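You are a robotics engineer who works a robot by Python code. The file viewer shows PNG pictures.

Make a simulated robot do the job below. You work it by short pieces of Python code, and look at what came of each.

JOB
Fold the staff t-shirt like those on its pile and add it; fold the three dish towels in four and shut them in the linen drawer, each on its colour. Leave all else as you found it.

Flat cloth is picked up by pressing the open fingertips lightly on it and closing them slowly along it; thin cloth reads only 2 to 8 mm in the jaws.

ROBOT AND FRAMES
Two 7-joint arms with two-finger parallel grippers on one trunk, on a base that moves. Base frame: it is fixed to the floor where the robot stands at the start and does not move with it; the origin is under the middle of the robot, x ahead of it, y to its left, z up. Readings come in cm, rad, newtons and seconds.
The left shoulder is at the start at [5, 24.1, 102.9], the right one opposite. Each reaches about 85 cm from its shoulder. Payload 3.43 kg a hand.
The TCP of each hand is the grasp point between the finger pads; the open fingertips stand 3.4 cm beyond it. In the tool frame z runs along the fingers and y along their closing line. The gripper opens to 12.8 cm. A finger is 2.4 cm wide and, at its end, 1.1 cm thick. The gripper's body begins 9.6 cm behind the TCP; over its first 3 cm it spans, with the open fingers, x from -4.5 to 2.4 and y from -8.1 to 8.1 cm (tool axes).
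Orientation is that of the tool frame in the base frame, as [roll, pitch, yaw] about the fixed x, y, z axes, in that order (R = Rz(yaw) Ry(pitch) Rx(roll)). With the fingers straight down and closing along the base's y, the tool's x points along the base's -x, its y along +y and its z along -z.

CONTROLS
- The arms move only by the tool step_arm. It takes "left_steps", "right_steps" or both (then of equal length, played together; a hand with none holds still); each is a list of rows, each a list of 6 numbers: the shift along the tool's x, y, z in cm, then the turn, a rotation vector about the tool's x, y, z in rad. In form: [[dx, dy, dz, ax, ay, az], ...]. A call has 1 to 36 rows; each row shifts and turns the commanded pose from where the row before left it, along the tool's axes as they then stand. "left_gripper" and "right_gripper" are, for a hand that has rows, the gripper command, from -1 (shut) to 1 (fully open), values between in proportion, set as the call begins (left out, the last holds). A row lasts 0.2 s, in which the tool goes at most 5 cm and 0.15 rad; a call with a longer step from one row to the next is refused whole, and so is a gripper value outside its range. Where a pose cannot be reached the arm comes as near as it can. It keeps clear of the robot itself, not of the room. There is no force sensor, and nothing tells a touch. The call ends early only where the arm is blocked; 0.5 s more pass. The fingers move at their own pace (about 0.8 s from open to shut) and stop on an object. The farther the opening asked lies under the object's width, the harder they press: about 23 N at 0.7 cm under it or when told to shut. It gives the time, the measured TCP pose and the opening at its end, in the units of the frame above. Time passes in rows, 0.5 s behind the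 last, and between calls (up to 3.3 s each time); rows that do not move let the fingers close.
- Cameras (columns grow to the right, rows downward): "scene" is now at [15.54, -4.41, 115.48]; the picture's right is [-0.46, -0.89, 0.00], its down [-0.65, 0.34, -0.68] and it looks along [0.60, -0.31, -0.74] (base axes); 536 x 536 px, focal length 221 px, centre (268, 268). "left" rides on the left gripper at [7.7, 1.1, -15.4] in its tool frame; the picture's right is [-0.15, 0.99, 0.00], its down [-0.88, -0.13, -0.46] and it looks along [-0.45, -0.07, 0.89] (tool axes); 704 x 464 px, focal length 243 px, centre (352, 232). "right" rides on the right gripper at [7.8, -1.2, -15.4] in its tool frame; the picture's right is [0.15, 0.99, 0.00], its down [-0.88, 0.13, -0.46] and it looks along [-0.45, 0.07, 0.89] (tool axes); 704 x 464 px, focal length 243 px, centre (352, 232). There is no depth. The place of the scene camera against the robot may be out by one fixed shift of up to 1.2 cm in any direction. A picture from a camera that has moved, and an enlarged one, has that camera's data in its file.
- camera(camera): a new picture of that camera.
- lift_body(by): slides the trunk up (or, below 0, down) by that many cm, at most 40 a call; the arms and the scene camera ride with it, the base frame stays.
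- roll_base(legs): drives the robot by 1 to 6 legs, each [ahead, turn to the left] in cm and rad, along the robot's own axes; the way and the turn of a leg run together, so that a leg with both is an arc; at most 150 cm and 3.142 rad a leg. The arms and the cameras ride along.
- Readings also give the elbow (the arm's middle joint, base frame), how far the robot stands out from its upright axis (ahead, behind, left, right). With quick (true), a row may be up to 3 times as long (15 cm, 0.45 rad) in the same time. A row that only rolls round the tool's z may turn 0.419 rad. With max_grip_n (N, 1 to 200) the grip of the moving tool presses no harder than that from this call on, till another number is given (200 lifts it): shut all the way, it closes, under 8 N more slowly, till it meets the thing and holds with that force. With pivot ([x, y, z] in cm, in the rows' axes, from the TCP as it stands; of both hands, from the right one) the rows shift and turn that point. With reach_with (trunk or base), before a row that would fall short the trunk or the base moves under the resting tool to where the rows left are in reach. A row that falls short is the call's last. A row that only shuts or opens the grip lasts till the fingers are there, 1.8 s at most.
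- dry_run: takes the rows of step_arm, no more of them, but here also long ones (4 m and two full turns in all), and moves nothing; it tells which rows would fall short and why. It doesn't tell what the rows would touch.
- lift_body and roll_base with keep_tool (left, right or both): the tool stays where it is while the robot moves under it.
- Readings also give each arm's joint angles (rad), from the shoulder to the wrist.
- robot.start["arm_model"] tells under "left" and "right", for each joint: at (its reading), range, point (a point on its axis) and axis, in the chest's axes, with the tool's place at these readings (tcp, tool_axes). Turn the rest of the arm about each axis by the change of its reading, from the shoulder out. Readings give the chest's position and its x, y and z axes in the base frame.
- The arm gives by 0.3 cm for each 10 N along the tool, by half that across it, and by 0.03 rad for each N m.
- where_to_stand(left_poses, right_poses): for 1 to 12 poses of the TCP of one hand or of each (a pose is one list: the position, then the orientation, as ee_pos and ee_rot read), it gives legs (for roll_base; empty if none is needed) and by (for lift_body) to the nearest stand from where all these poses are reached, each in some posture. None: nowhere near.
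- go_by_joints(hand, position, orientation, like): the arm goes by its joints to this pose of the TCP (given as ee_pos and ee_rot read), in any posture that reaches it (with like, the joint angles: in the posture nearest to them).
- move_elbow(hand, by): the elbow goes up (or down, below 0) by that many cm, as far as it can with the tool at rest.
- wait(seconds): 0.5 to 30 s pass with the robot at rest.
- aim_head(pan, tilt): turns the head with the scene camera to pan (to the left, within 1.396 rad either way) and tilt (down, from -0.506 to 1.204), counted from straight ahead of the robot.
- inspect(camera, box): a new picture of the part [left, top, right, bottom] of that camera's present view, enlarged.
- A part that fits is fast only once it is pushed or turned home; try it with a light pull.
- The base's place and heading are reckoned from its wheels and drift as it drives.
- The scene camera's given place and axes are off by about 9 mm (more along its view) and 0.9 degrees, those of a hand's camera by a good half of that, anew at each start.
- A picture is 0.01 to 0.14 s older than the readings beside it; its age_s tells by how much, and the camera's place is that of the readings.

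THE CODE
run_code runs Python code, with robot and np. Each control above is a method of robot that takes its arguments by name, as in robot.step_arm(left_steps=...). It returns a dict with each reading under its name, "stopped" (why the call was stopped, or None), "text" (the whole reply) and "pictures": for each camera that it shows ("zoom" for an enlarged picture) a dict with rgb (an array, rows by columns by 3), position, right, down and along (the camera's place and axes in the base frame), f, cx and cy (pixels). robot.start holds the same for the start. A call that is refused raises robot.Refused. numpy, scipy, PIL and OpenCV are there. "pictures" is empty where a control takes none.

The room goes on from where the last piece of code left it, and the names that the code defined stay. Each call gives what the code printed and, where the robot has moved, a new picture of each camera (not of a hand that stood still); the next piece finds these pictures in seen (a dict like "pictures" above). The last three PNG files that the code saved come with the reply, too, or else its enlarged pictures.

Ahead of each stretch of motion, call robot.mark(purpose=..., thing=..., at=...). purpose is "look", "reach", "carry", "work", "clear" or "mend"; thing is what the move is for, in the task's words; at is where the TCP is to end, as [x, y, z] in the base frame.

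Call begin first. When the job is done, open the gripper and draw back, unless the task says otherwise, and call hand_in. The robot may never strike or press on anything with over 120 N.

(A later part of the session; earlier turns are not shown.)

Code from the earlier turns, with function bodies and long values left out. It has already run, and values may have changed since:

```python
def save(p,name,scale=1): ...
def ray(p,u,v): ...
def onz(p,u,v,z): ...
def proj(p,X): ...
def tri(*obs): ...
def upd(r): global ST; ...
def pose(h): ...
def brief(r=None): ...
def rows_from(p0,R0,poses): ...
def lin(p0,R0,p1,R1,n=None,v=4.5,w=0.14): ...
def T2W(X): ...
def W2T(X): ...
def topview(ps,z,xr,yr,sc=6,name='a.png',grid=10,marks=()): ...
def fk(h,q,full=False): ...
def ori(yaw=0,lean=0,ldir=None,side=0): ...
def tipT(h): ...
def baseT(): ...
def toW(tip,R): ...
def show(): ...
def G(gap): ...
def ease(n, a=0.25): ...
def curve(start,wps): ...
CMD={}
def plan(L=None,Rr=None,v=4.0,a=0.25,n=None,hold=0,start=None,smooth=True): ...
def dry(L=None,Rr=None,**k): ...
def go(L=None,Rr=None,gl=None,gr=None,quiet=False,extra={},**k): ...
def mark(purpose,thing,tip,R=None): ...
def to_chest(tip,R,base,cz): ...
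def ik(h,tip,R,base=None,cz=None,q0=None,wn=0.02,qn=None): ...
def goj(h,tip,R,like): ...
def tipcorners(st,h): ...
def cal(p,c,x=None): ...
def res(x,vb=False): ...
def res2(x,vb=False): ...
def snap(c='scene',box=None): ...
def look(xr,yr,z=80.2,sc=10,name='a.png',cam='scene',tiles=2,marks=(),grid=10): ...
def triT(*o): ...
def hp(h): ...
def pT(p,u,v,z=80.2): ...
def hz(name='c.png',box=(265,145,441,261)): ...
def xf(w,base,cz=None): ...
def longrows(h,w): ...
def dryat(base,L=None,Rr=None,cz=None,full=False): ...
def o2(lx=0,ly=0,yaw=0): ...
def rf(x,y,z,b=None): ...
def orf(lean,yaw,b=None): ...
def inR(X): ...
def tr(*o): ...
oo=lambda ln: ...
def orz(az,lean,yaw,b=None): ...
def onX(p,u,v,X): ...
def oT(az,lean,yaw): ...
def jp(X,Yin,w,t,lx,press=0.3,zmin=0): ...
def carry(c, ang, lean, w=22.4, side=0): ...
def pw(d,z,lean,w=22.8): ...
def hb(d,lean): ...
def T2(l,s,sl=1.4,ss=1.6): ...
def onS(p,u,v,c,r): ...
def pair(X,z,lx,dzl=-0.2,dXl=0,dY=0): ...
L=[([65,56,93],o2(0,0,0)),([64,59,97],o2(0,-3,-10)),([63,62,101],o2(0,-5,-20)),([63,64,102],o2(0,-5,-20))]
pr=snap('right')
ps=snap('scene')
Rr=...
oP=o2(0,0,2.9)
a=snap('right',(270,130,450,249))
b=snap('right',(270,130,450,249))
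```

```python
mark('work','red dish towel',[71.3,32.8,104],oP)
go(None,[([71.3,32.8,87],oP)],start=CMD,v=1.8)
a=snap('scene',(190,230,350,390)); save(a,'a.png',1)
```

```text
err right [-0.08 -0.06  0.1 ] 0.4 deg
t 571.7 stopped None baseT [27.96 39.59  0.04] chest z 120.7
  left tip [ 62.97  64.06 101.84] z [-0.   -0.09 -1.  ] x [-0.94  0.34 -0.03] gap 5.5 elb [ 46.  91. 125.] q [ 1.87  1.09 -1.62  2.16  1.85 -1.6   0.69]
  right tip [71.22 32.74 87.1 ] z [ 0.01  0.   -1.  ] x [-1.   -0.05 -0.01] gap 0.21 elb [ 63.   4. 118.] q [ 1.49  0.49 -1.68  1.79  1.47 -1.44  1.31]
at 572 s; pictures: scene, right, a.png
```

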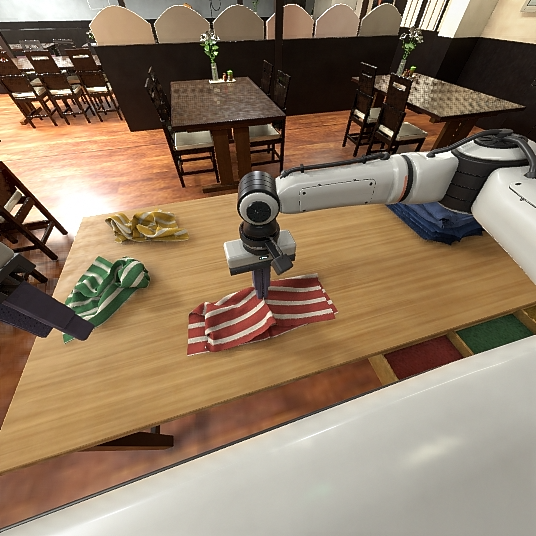

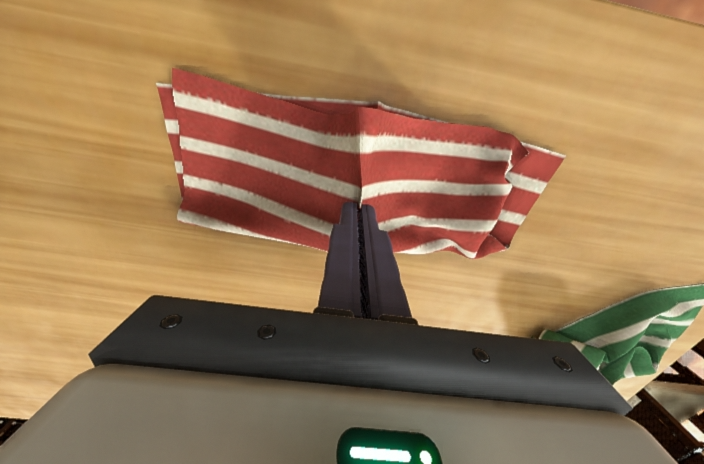

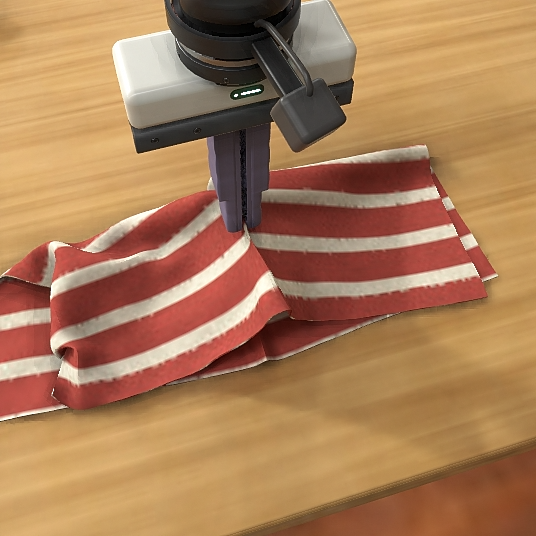

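```python
mark('mend','red dish towel',[71.3,32.8,79.9],oP)
go(None,[([71.3,32.8,82.2],oP)],start=CMD,v=2.0,quiet=True)
go(None,[([71.3,32.8,82.0],oP)],gr=7.5,start=CMD,n=3,quiet=True)
a=snap('right'); save(a,'a.png',1.5)
look((55,90),(0,60),sc=14,grid=5,name='c.png')
```

```text
at 574 s; pictures: scene, right, a.png, c.png
```

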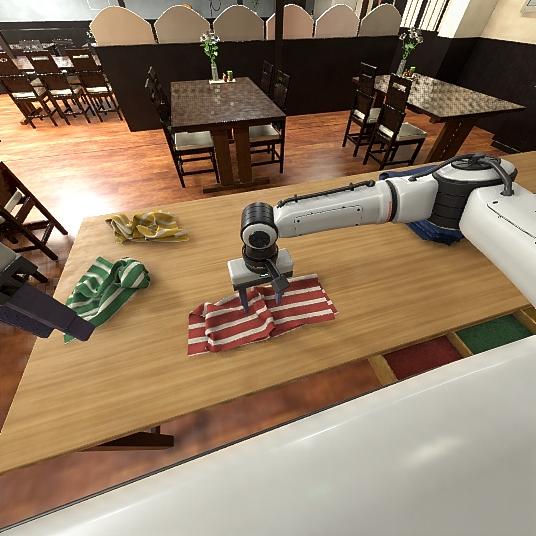

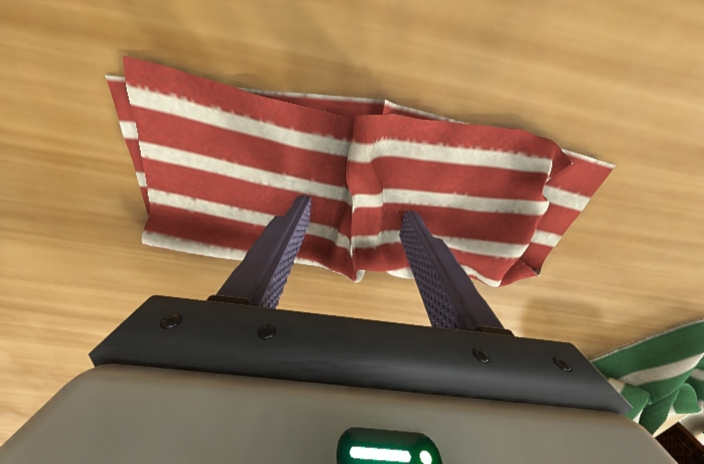

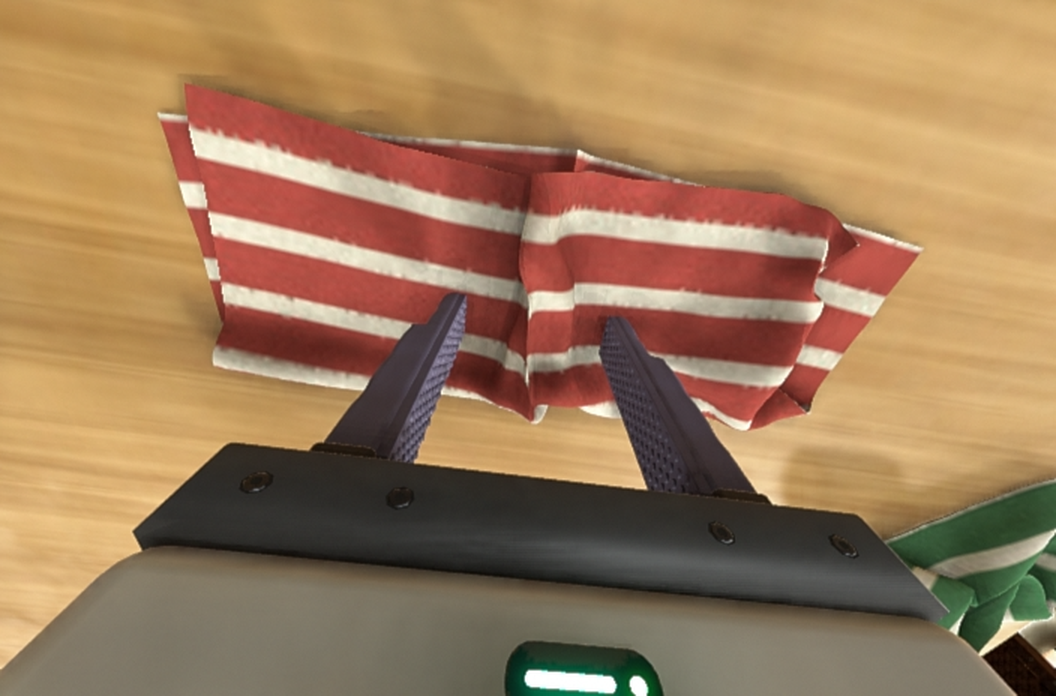

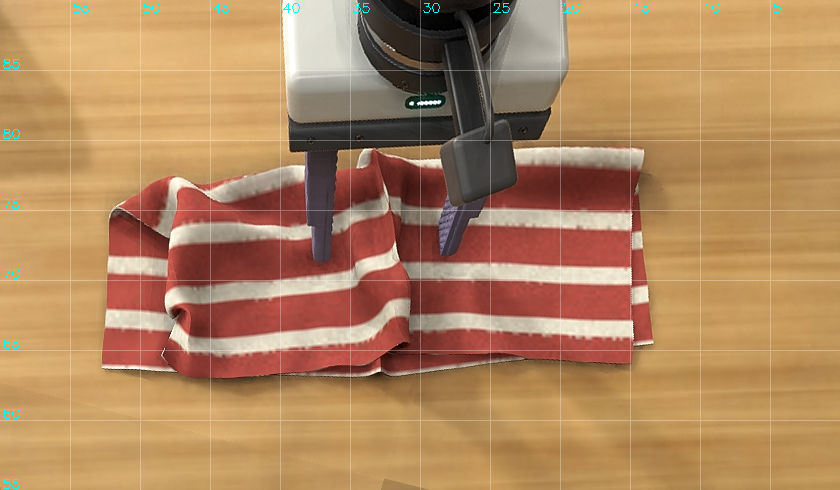

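```python
mark('mend','red dish towel',[71.3,32.9,79.8],oP)
go(None,[([71.3,32.9,79.8],oP)],start=CMD,n=2,quiet=True)
go(None,[([71.3,32.9,79.8],oP)],gr=0,start=CMD,n=1,hold=5)
b=snap('right'); save(b,'b.png',1.5)
mark('work','red dish towel',[71.3,32.9,104],oP)
go(None,[([71.3,32.9,85],oP)],start=CMD,v=1.8)
a=snap('scene',(190,230,350,390)); save(a,'a.png',1)
```

```text
err right [0.1  0.22 0.53] 0.6 deg
t 578.5 stopped None baseT [27.96 39.59  0.04] chest z 120.86
  left tip [ 62.98  64.2  101.85] z [-0.   -0.09 -1.  ] x [-0.94  0.34 -0.03] gap 5.5 elb [ 46.  91. 125.] q [ 1.87  1.09 -1.62  2.17  1.85 -1.59  0.69]
  right tip [71.4  33.12 80.33] z [ 0.01  0.01 -1.  ] x [-1.   -0.06 -0.01] gap 0.64 elb [ 63.   5. 115.] q [ 1.37  0.45 -1.75  1.7   1.35 -1.32  1.28]
 err right [-0.11  0.01  0.03] 0.2 deg
t 579.8 stopped None baseT [27.96 39.59  0.04] chest z 120.77
  left tip [ 62.98  63.98 101.76] z [-0.   -0.09 -1.  ] x [-0.94  0.34 -0.03] gap 5.5 elb [ 46.  91. 125.] q [ 1.87  1.09 -1.62  2.17  1.85 -1.59  0.69]
  right tip [71.19 32.91 85.03] z [ 0.  0. -1.] x [-1.   -0.05 -0.  ] gap 0.58 elb [ 63.   4. 117.] q [ 1.46  0.48 -1.71  1.77  1.43 -1.4   1.3 ]
at 580 s; pictures: scene, right, b.png, a.png
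```

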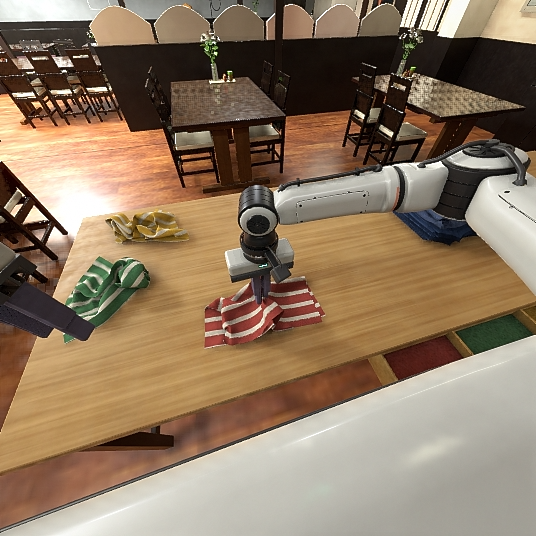

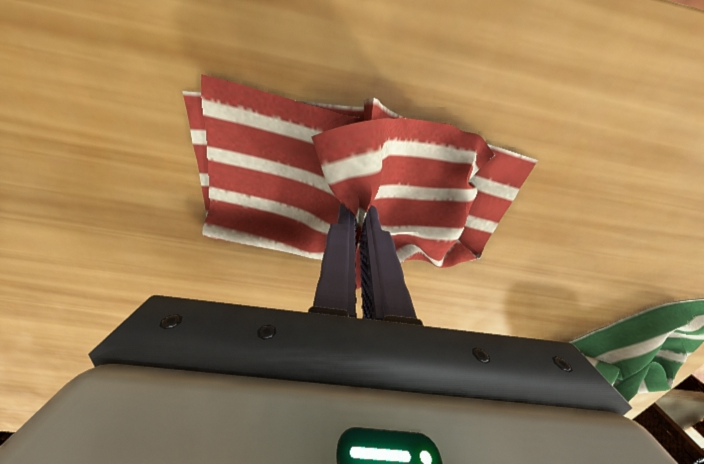

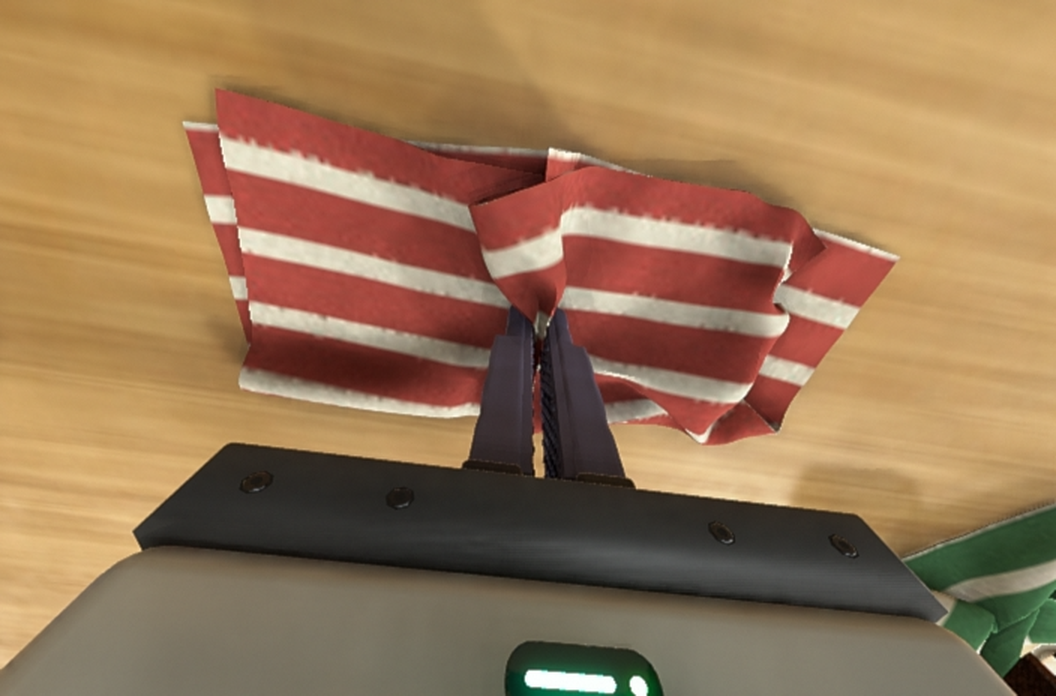

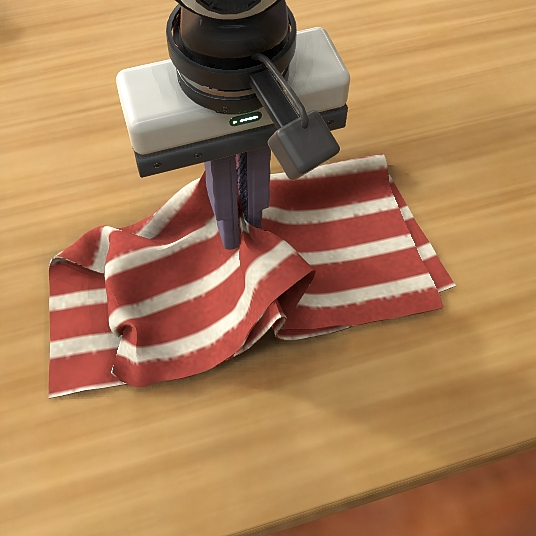

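```python
go(None,[([71.0,32.9,103],oP)],start=CMD,v=2.5)
a=snap('scene',(190,190,360,360)); save(a,'a.png',1.5)
b=snap('left'); save(b,'b.png',1.5)
```

```text
err right [-0.16 -0.13 -0.04] 0.2 deg
t 582.1 stopped None baseT [27.96 39.59  0.04] chest z 120.7
  left tip [ 62.96  63.98 101.74] z [-0.01 -0.09 -1.  ] x [-0.94  0.34 -0.02] gap 5.5 elb [ 46.  91. 125.] q [ 1.87  1.09 -1.62  2.16  1.85 -1.6   0.69]
  right tip [ 70.84  32.77 102.96] z [ 0.  0. -1.] x [-1.   -0.05 -0.  ] gap 0.58 elb [ 63.   5. 125.] q [ 1.75  0.48 -1.49  1.78  1.76 -1.7   1.3 ]
at 583 s; pictures: scene, right, a.png, b.png
```

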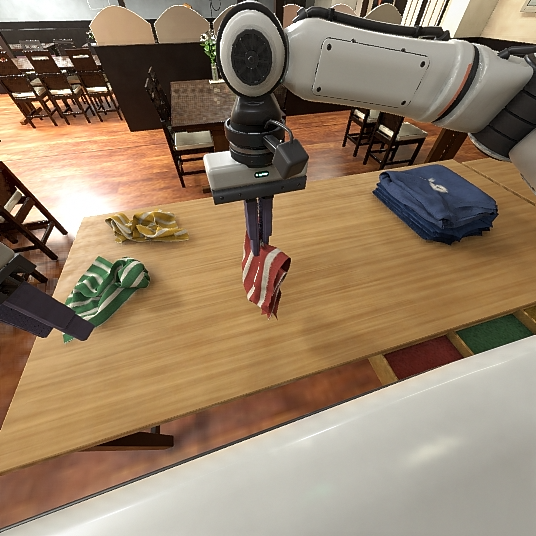

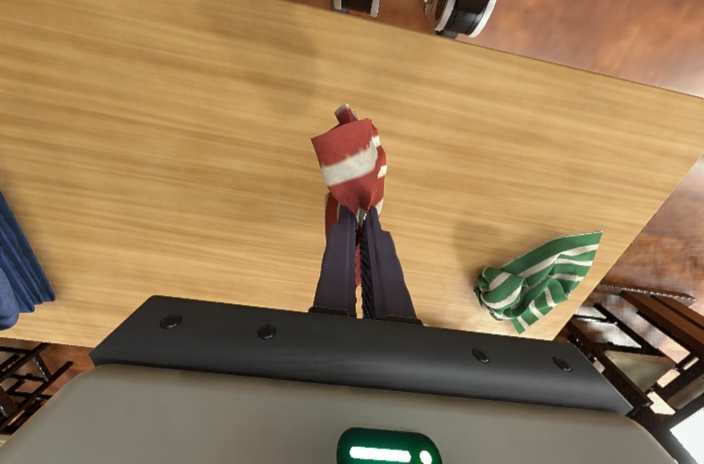

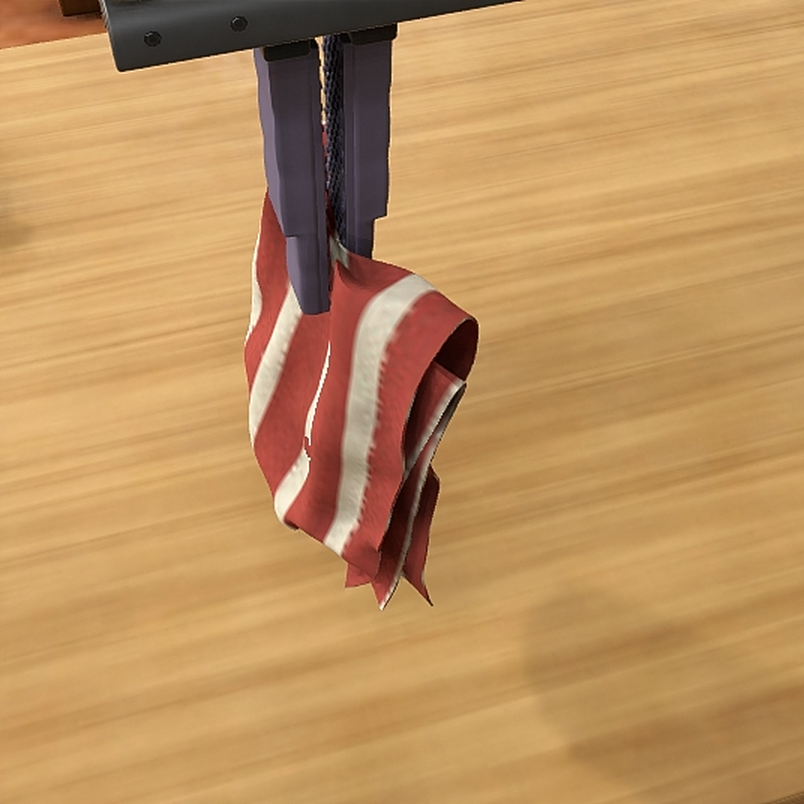

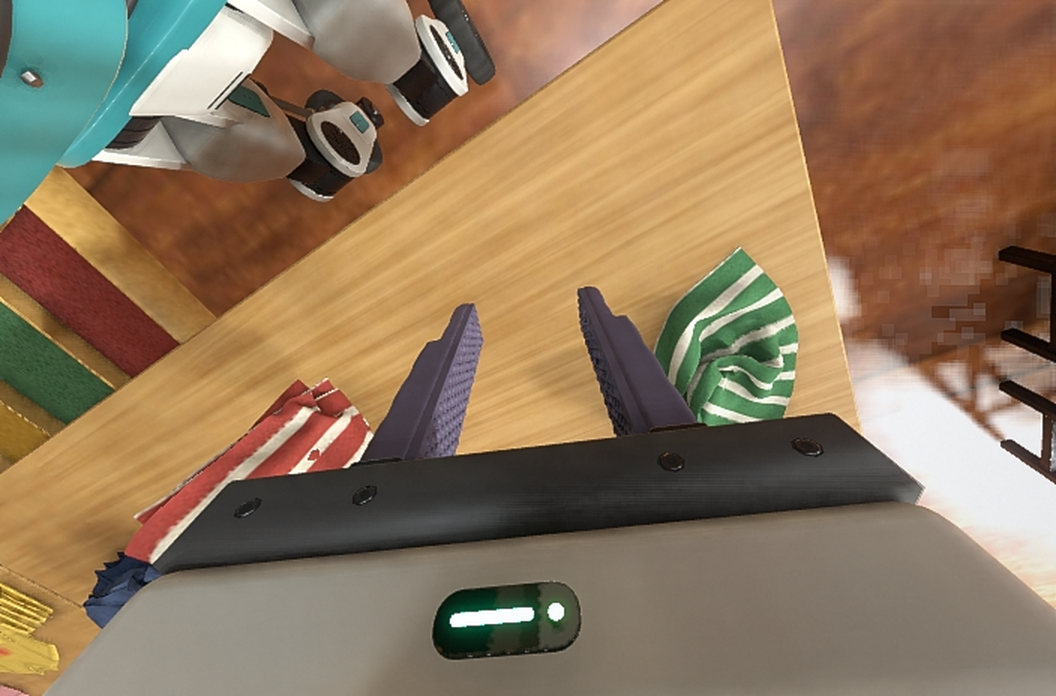

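```python
a=snap('scene',(235,265,300,330)); save(a,'a.png',1.3)
b=snap('left',(90,240,270,359)); save(b,'b.png',1.3)
```

```text
at 584 s; pictures: a.png, b.png
```

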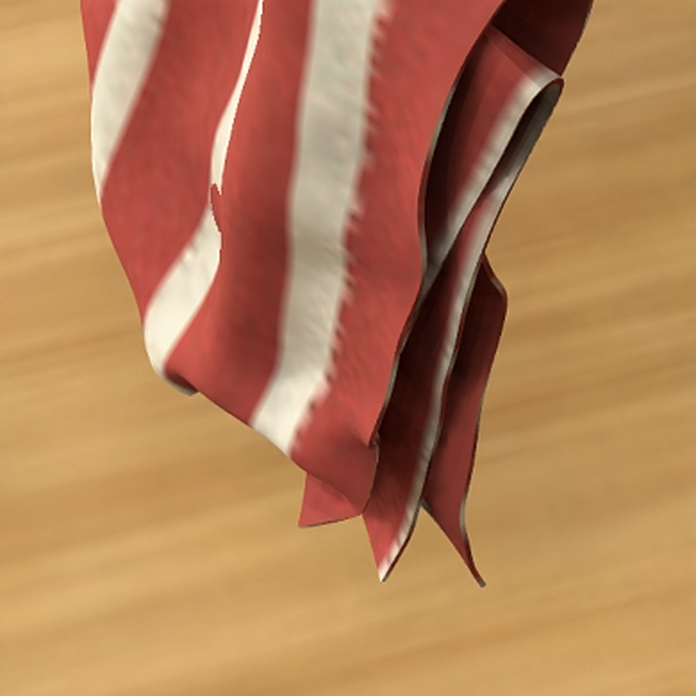

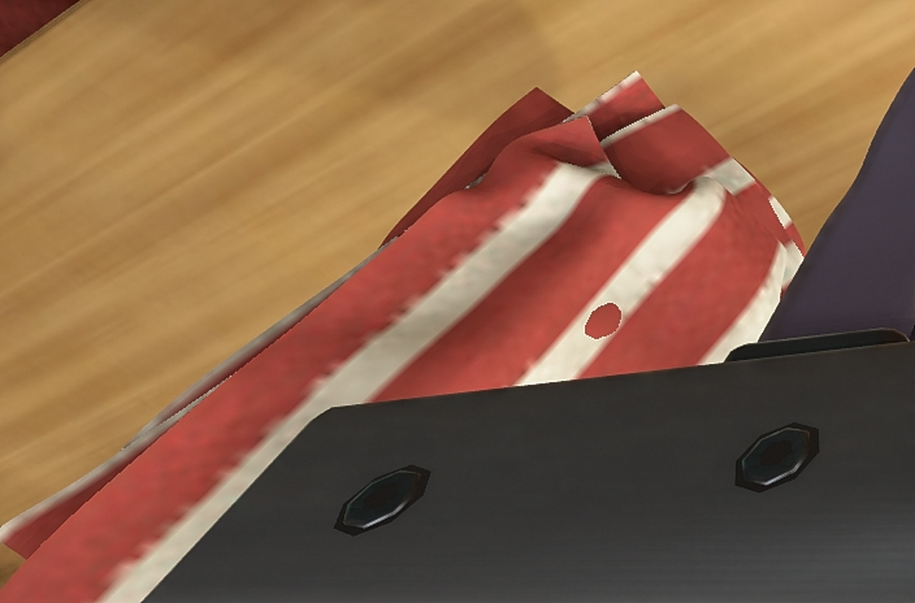

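```python
Yc=-9
for ln in (0,15,22):
  for ly in (0,-10,10):
    Rr=[([62,14,104],o2(0,0,-45)),([53,Yc,98],o2(0,ly,-90)),([51,Yc,87],o2(0,ly,-90)),([42,Yc,80],o2(ln/2,ly,-90)),([33,Yc,70.5],o2(ln,ly,-90))]
    print(ln,ly,end=' '); dry(None,Rr,start=CMD,v=12,a=0.4)
for hd in (-20,-35):
    Rr=[([53,Yc,98],o2(0,0,-90)),([51,Yc,87],o2(0,0,-90)),([42,Yc,80],o2(10,0,-90)),([33,Yc,70.5],o2(22,0,-90))]
    print(hd,end=' '); dryat((28,39.6,hd),None,Rr)
```

```text
0 0 32 rows: every row is in reach
0 -10 31 rows: every row is in reach
0 10 32 rows: every row is in reach
15 0 32 rows: every row is in reach
15 -10 31 rows: right hand would fall short: row 29, 30, 31 (row 29: joint 3, 7 at its end (1 is at the shoulder); short by 0.9 cm and 0.017 rad; another posture of the arm reaches the last pose; with reach_with the robot looks for a place from which the rows are in reach)
15 10 32 rows: every row is in reach
22 0 32 rows: right hand would fall short: row 31, 32 (row 31: joint 2, 3 at its end (1 is at the shoulder); short by 1.0 cm and 0.017 rad; another posture of the arm reaches the last pose; with reach_with the robot looks for a place from which the rows are in reach)
22 -10 31 rows: right hand would fall short: row 28, 29, 30, 31 (row 28: joint 2, 3 at its end (1 is at the shoulder); short by 1.5 cm and 0.017 rad; another posture of the arm reaches the last pose; with reach_with the robot looks for a place from which the rows are in reach)
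22 10 32 rows: every row is in reach
-20 -35
at 584 s; pictures: scene
```

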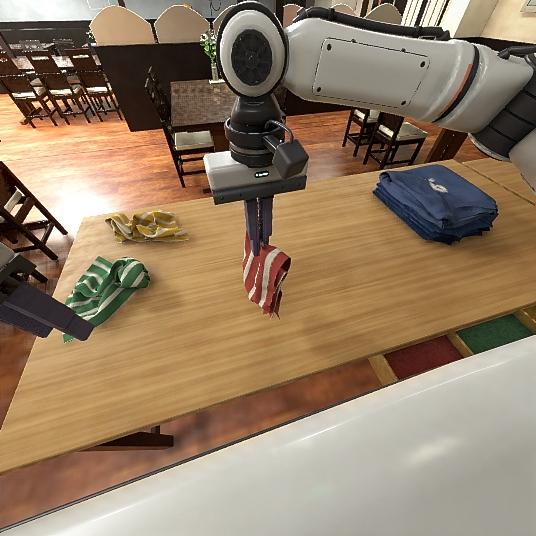

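```python
Rr=[([63,14,104],o2(0,0,-45)),([52,-9,96],o2(0,0,-90))]
mark('carry','red dish towel',Rr[-1][0],Rr[-1][1])
go(None,Rr,start=CMD,v=3.5,a=0.14,hold=2)
upd(robot.aim_head(pan=-0.9,tilt=0.95))
pr=snap('right'); ps=snap('scene'); save(pr,'a.png',1.5); save(ps,'b.png',2)
```

```text
err right [-0.11 -0.   -0.13] 0.3 deg
t 588.6 stopped None baseT [27.96 39.59  0.04] chest z 120.76
  left tip [ 62.96  63.98 101.74] z [-0.   -0.09 -1.  ] x [-0.94  0.34 -0.03] gap 5.5 elb [ 47.  92. 125.] q [ 1.87  1.09 -1.62  2.17  1.85 -1.59  0.69]
  right tip [51.89 -9.   95.87] z [-0. -0. -1.] x [-0.  1. -0.] gap 0.5 elb [ 23. -13. 118.] q [ 1.77  2.07 -1.62  2.23  1.57 -1.74  1.77]
at 590 s; pictures: scene, right, a.png, b.png
```

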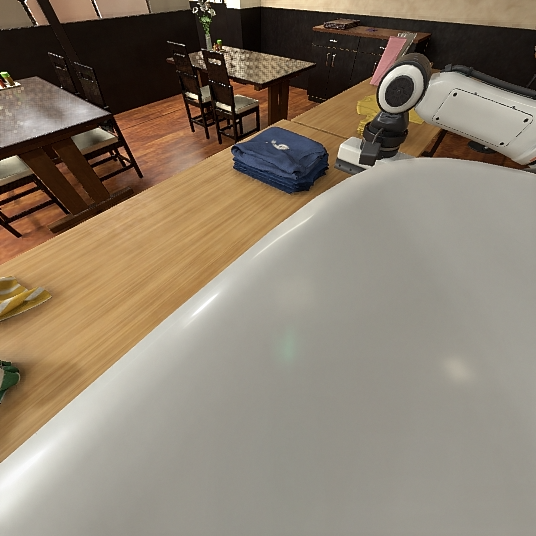

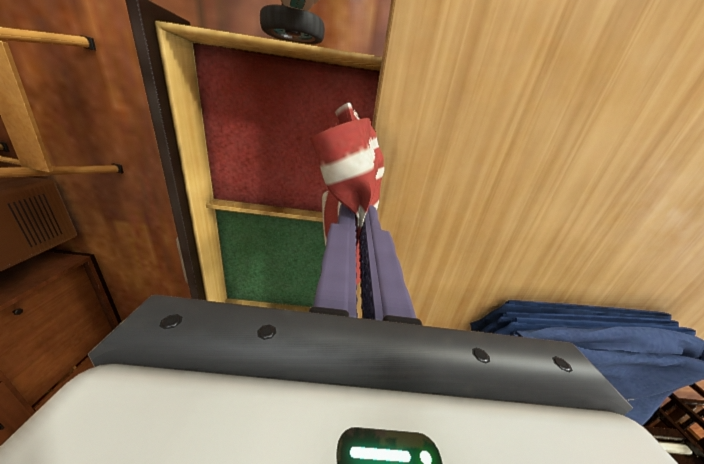

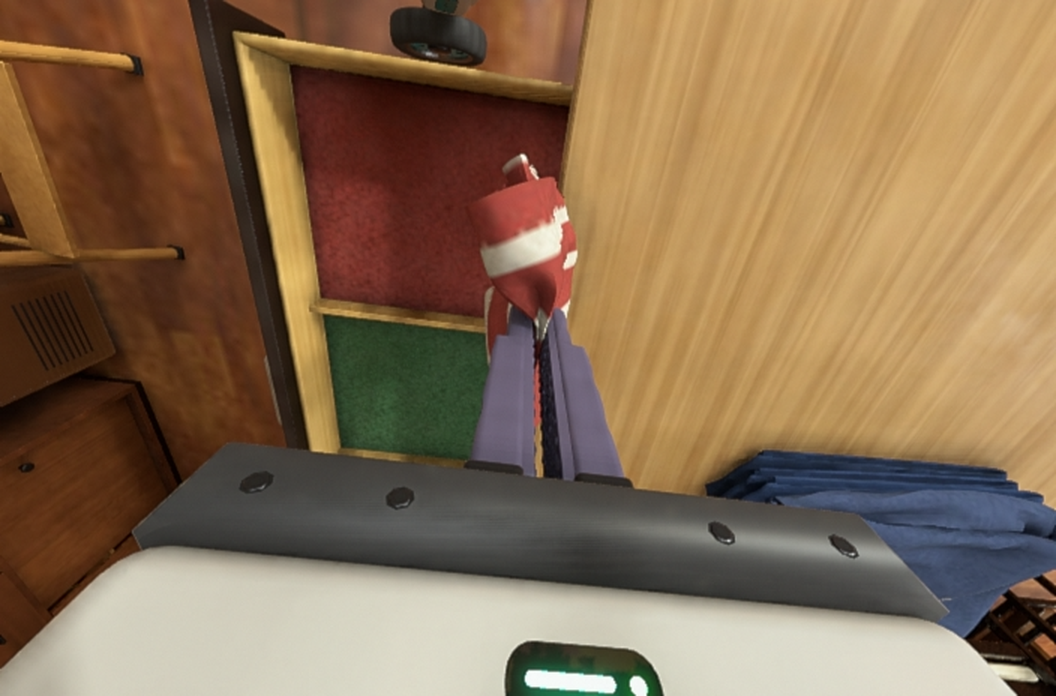

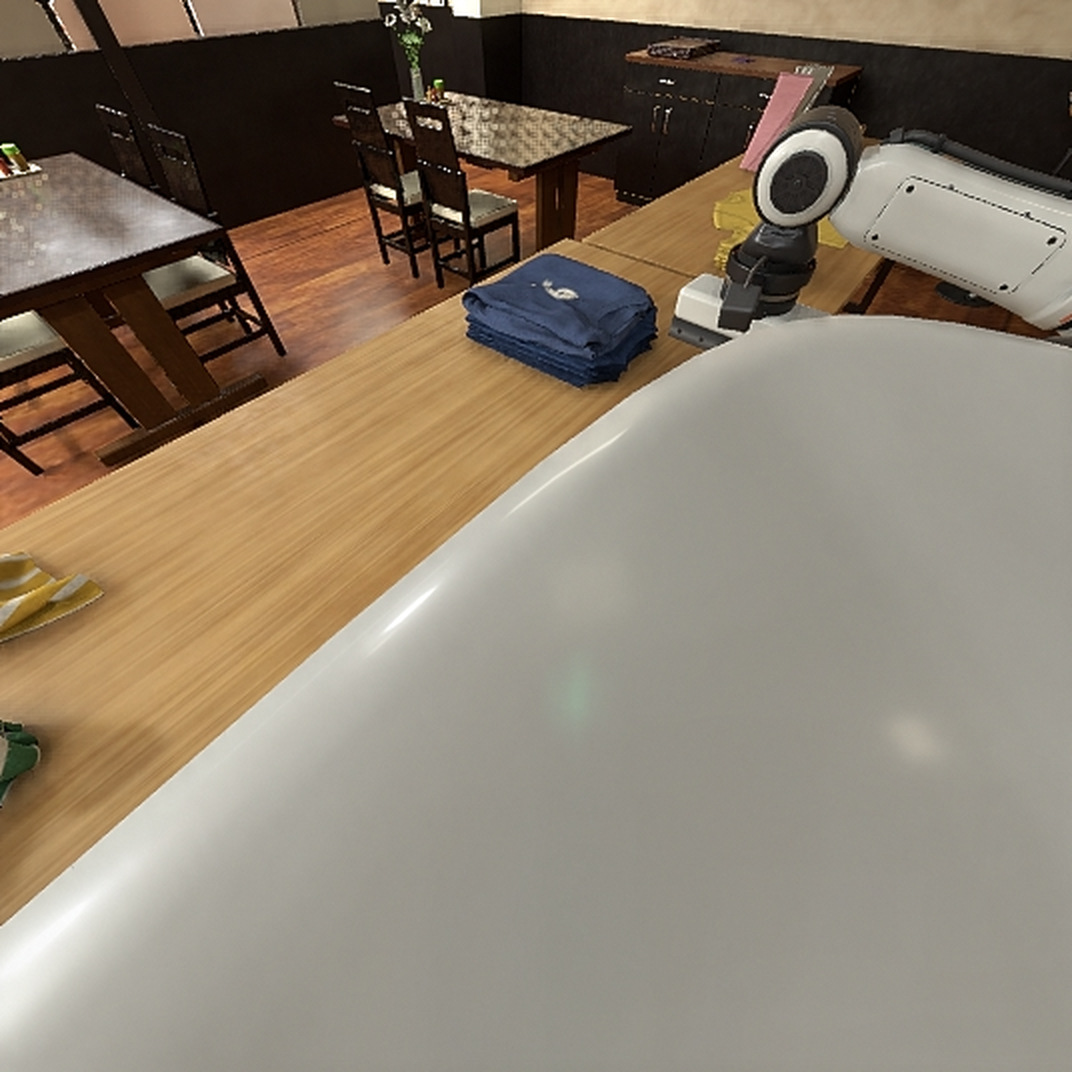

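```python
for nm,(u,v),z in [('floor front-left',(290,66),68.3),('floor back-left',(568,107),68.3),('floor front-right',(321,298),68.3),('div',(480,317),68.3),('wall top inner',(243,40),75.5),('panel top',(212,15),76.7),('table edge',(590,5),80),('table edge',(562,200),80),('green far',(342,448),68.3),('div top',(312,310),70.5)]:
    print(nm,pT(pr,u/1.5,v/1.5,z))
```

```text
floor front-left [24.97  3.25 68.3 ]
floor back-left [53.68  4.27 68.3 ]
floor front-right [ 25.71 -21.75  68.3 ]
div [ 46.84 -21.07  68.3 ]
wall top inner [25.31  3.68 75.5 ]
panel top [23.96  4.75 76.7 ]
table edge [53.18  9.   80.  ]
table edge [53.79 -4.01 80.  ]
green far [ 26.64 -47.89  68.3 ]
div top [ 25.6  -22.64  70.5 ]
at 590 s; pictures: none, as the robot has not moved
```

```python
Rr=[([52,-9,88.5],o2(0,3,-90)),([47,-9,84.5],o2(0,6,-90)),([40,-9,78],o2(6,6,-90)),([34.5,-9,72.8],o2(14,6,-90)),([32.5,-9,70.6],o2(18,6,-90))]
dry(None,Rr,start=CMD,v=2.5)
mark('carry','red dish towel',Rr[-1][0],Rr[-1][1])
go(None,Rr,start=CMD,v=2.5)
pr=snap('right'); save(pr,'a.png',1.5)
```

```text
16 rows: every row is in reach
 err right [-0.19 -0.17  0.04] 0.4 deg
t 594.0 stopped None baseT [27.96 39.59  0.04] chest z 120.75
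  left tip [ 62.96  63.98 101.75] z [-0.   -0.09 -1.  ] x [-0.94  0.34 -0.03] gap 5.5 elb [ 47.  92. 125.] q [ 1.87  1.09 -1.62  2.17  1.85 -1.59  0.69]
  right tip [32.31 -9.17 70.64] z [ 0.31  0.1  -0.95] x [-0.   1.   0.1] gap 0.49 elb [ 11.  -5. 123.] q [ 1.44  2.5  -2.56  1.92  1.79 -0.35  0.65]
at 594 s; pictures: scene, right, a.png
```

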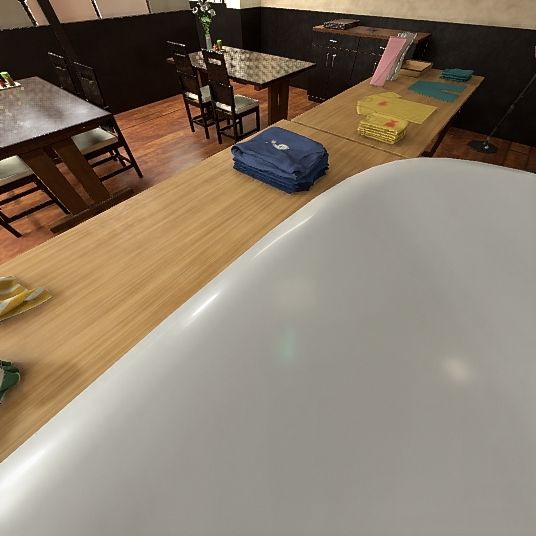

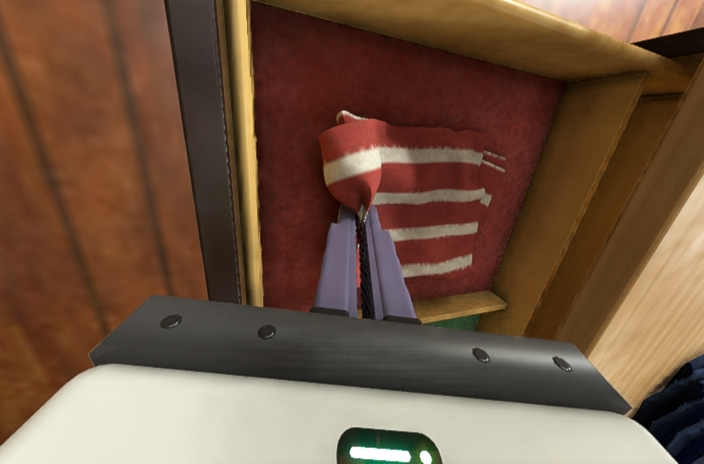

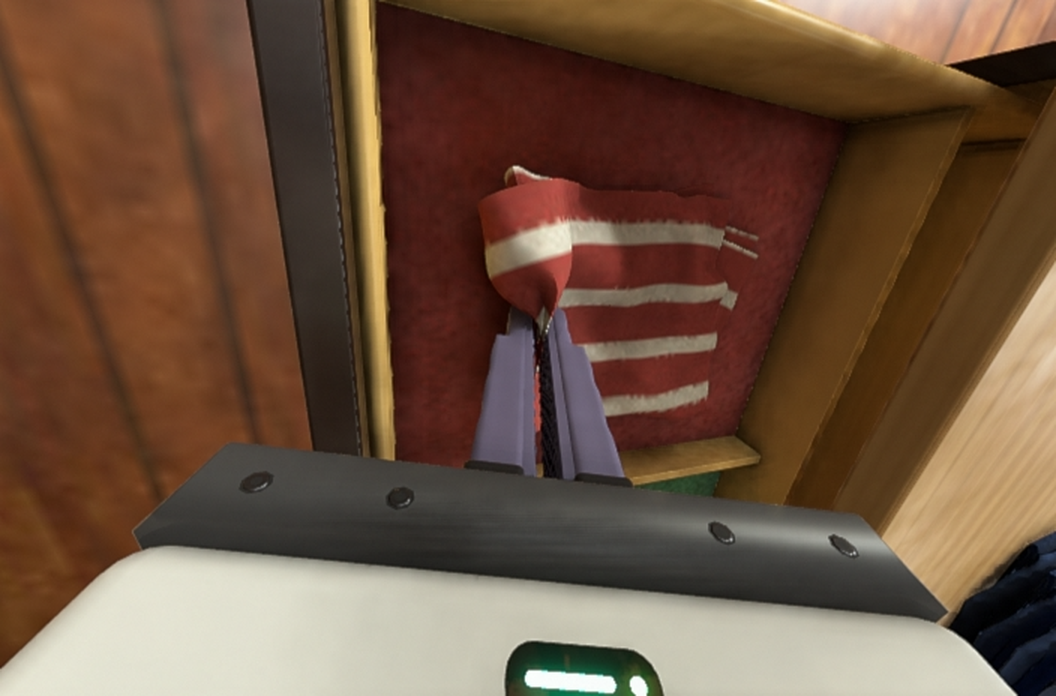

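```python
from PIL import Image as _I, ImageDraw as _D
def topv(p,xr,yr,z,sc=20,name='a.png',grid=5,gain=1.0):
    import cv2
    H=int((xr[1]-xr[0])*sc); Wd=int((yr[1]-yr[0])*sc)
    X=xr[1]-(np.arange(H)+.5)/sc; Y=yr[1]-(np.arange(Wd)+.5)/sc
    XX,YY=np.meshgrid(X,Y,indexing='ij')
    o=T2W(np.zeros(3)); M=np.array([T2W(e)-o for e in np.eye(3)]).T
    P=np.stack([XX,YY,np.full_like(XX,z)],-1)@M.T+o-np.array(p['position'])
    d=P@np.array(p['along']); u=p['cx']+p['f']*(P@np.array(p['right']))/d; v=p['cy']+p['f']*(P@np.array(p['down']))/d
    u[d<=0]=-9
    im=cv2.remap(np.ascontiguousarray(p['rgb']).astype(np.uint8),(u-.5).astype(np.float32),(v-.5).astype(np.float32),cv2.INTER_CUBIC)
    im=np.clip(im.astype(float)*gain,0,255).astype(np.uint8)
    I=_I.fromarray(im); D=_D.Draw(I,'RGBA')
    for x in np.arange(np.ceil(xr[0]/grid)*grid,xr[1],grid):
        r=(xr[1]-x)*sc; D.line([(0,r),(Wd,r)],fill=(255,255,255,60)); D.text((2,r+1),'%g'%x,fill=(0,255,255,255))
    for y in np.arange(np.ceil(yr[0]/grid)*grid,yr[1],grid):
        c=(yr[1]-y)*sc; D.line([(c,0),(c,H)],fill=(255,255,255,60)); D.text((c+2,2),'%g'%y,fill=(0,255,255,255))
    I.save(name)
z=snap('right',(250,60,580,320)); save(z,'b.png',1.3)
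topv(z,(22,58),(-25,7),68.7,sc=24,gain=1.6)
```

```text
at 594 s; pictures: b.png, a.png
```

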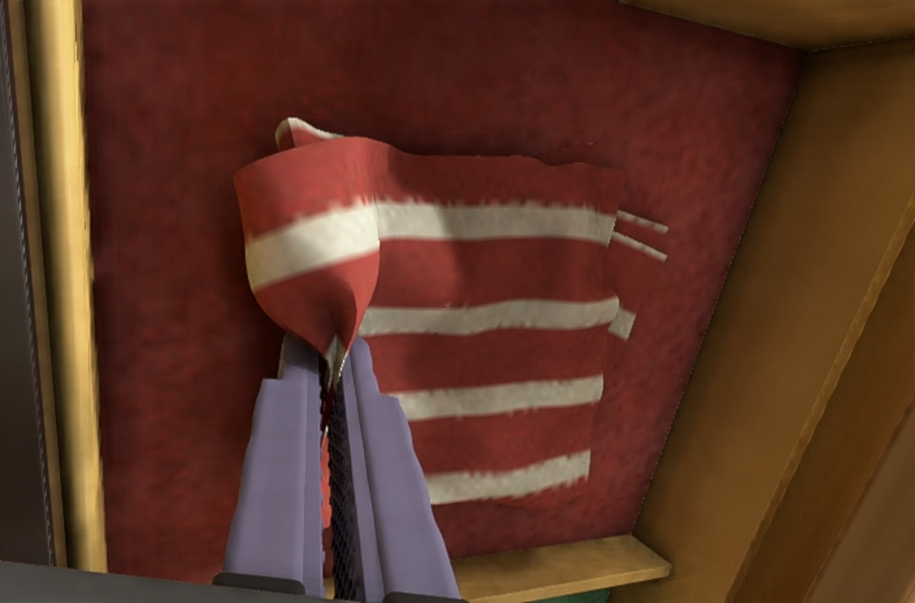

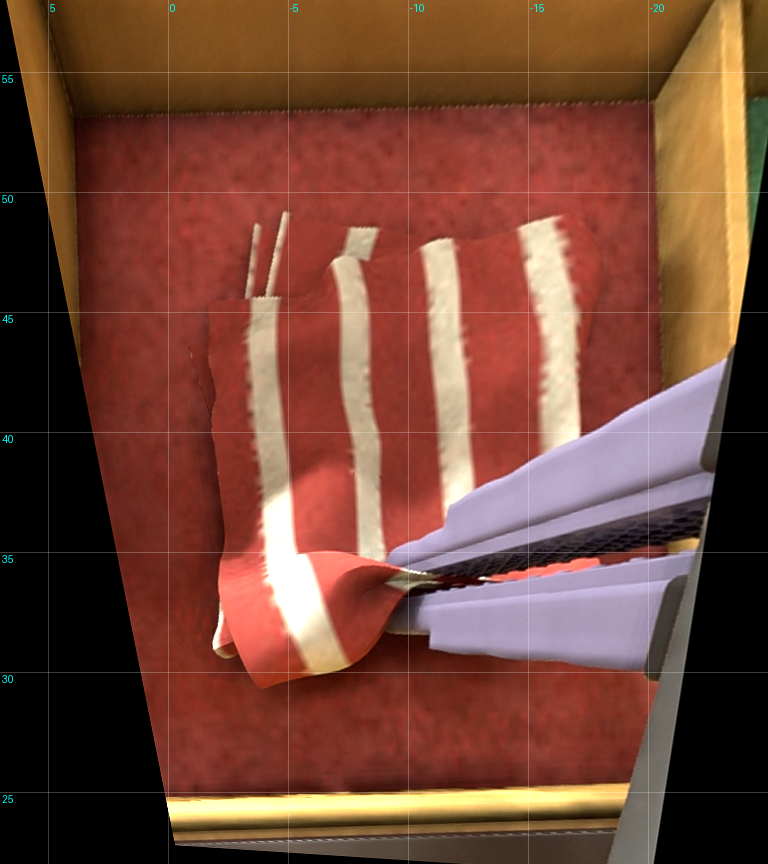

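```python
Rr=[([31,-9,71.3],o2(14,6,-90)),([29.4,-9,72.5],o2(8,6,-90)),([29.6,-9,77],o2(5,5,-90)),([36,-8,86],o2(0,0,-90))]
dry(None,Rr,start=CMD,v=2.0)
mark('clear','red dish towel',Rr[-1][0],Rr[-1][1])
go(None,[([32.5,-9,70.6],o2(18,6,-90))],gr=2.0,start=CMD,n=2,quiet=True)
go(None,Rr,start=CMD,v=2.0)
z=snap('right',(190,20,560,320)); save(z,'b.png',1.3)
topv(z,(22,58),(-25,7),68.7,sc=24,gain=1.6)
```

```text
12 rows: every row is in reach
 err right [ 0.14 -0.29 -0.03] 0.2 deg
t 597.8 stopped None baseT [27.96 39.59  0.04] chest z 120.56
  left tip [ 62.98  63.98 101.74] z [-0.   -0.09 -1.  ] x [-0.94  0.34 -0.03] gap 5.5 elb [ 46.  91. 125.] q [ 1.87  1.09 -1.62  2.16  1.85 -1.6   0.69]
  right tip [36.14 -8.29 85.97] z [-0. -0. -1.] x [ 0.  1. -0.] gap 1.98 elb [ 23.  -6. 140.] q [ 0.56  2.46 -1.72  2.43  1.51 -0.48  1.56]
at 598 s; pictures: scene, right, b.png, a.png
```

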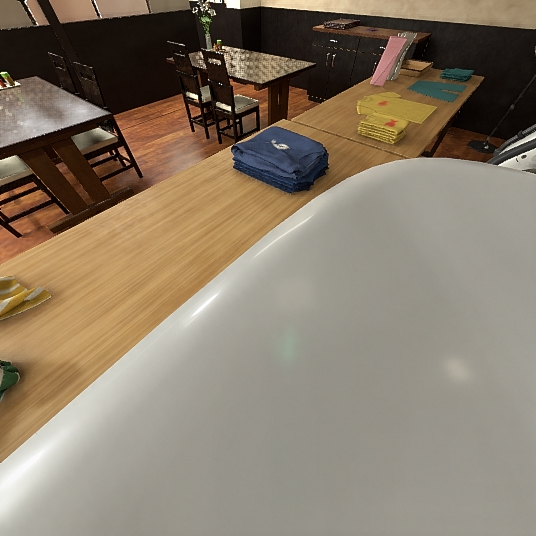

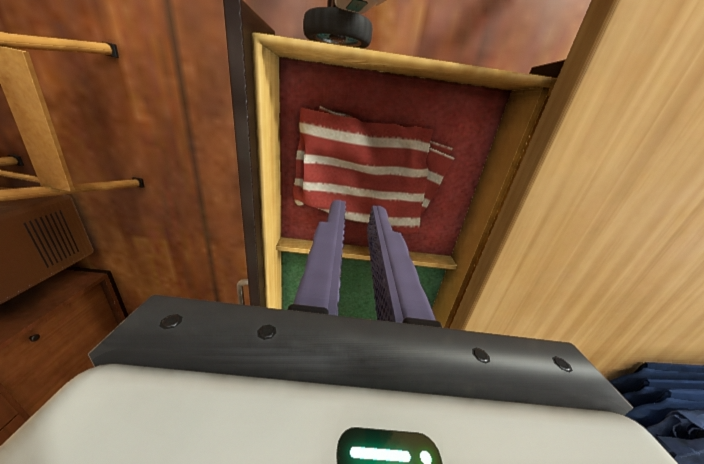

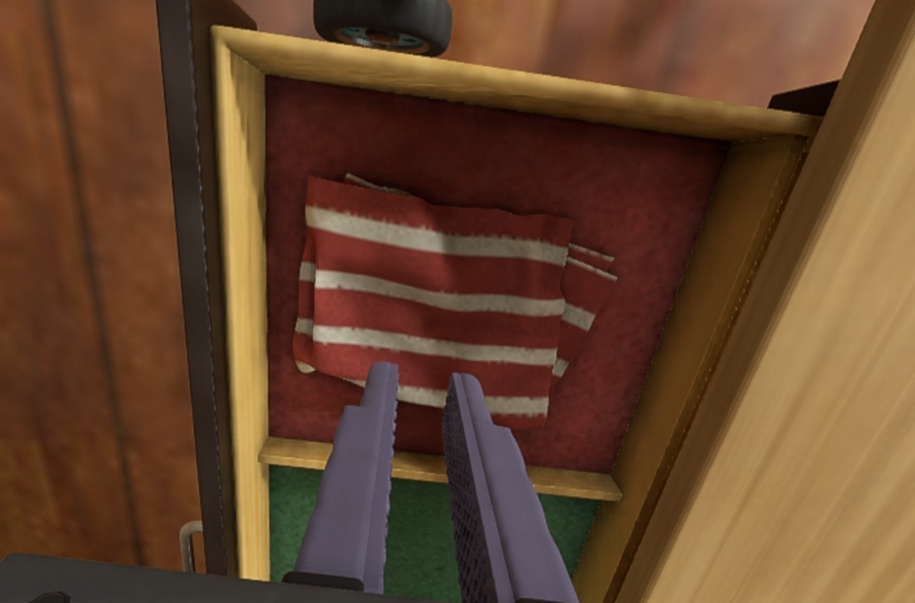

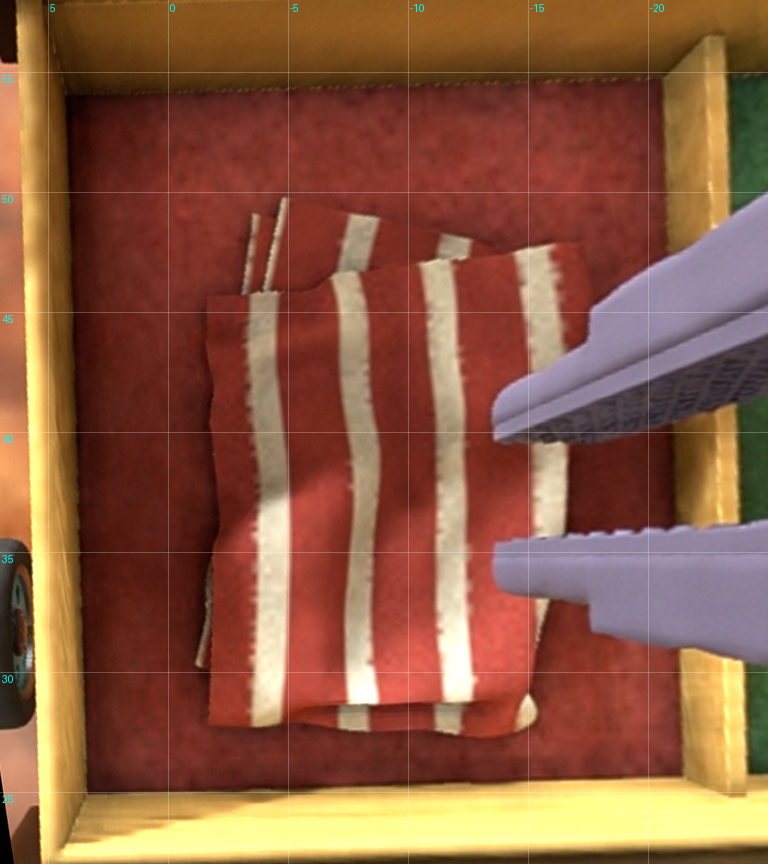

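```python
z=snap('right',(380,105,480,171)); im=np.clip(z['rgb'].astype(float)*2.0,0,255).astype(np.uint8); _I.fromarray(im).resize((1056,696)).save('a.png')
z2=snap('right',(280,95,440,215)); im=np.clip(z2['rgb'].astype(float)*1.7,0,255).astype(np.uint8); _I.fromarray(im).resize((1056,696)).save('b.png')
```

```text
at 598 s; pictures: a.png, b.png
```

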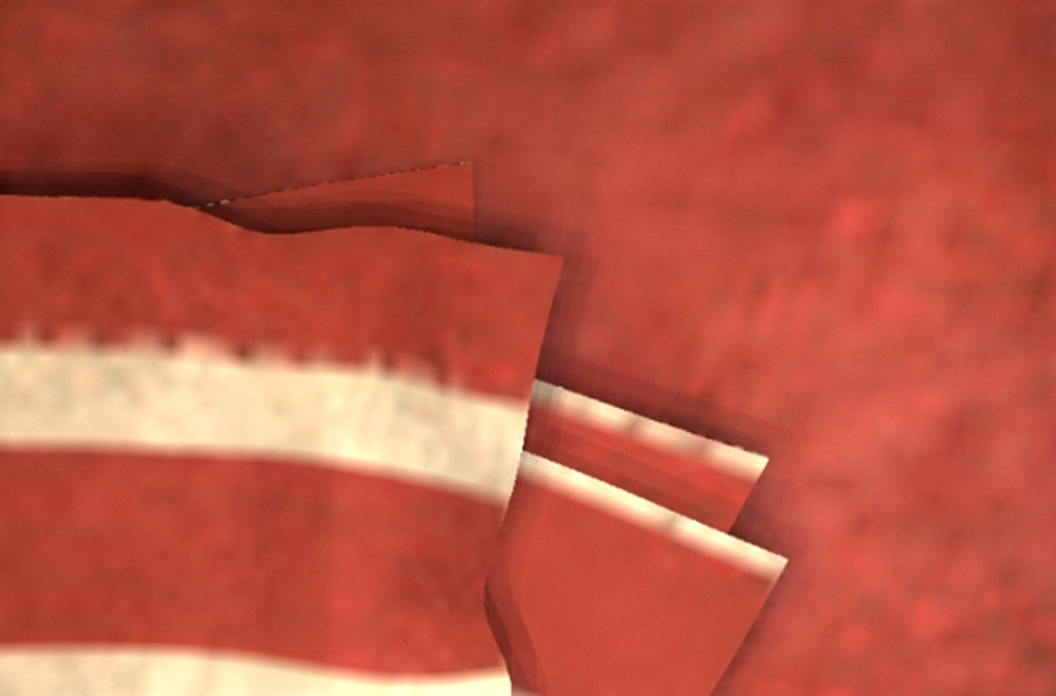

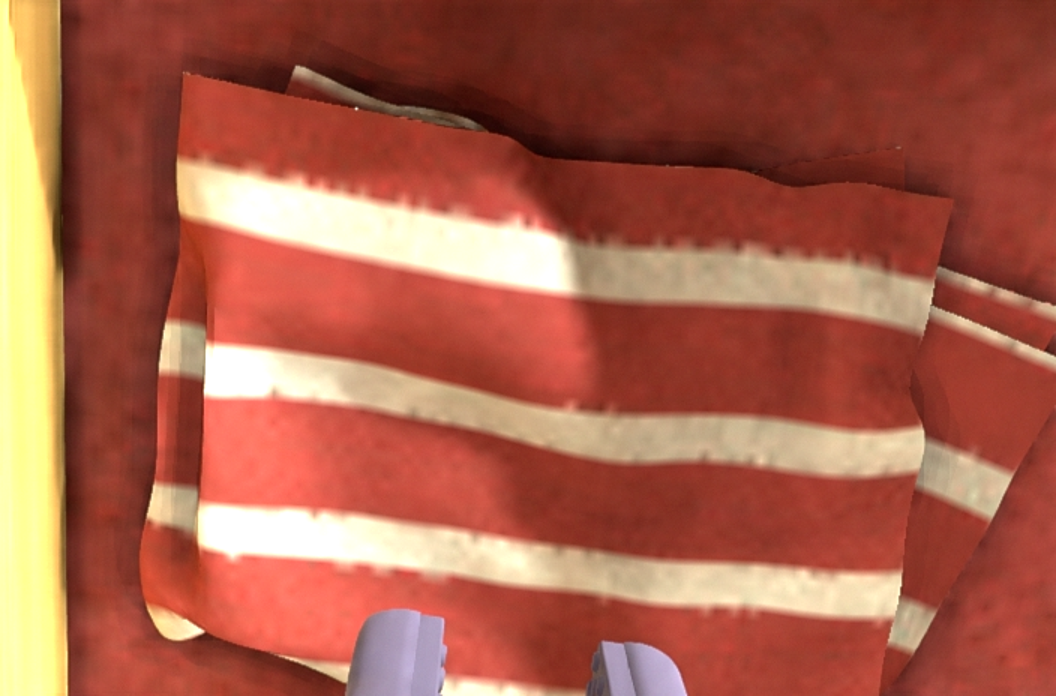

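```python
robot.mark(purpose='look',thing='green dish towel',at=[float(v) for v in T2W(np.array([80,76,82.]))])
upd(robot.aim_head(pan=0.45,tilt=0.8))
ps=snap('scene'); save(ps,'b.png',2)
look((70,130),(42,92),z=80.5,sc=16,grid=5)
pl=snap('left',(400,140,580,300)); save(pl,'c.png',1.3)
```

```text
at 600 s; pictures: scene, b.png, a.png, c.png
```

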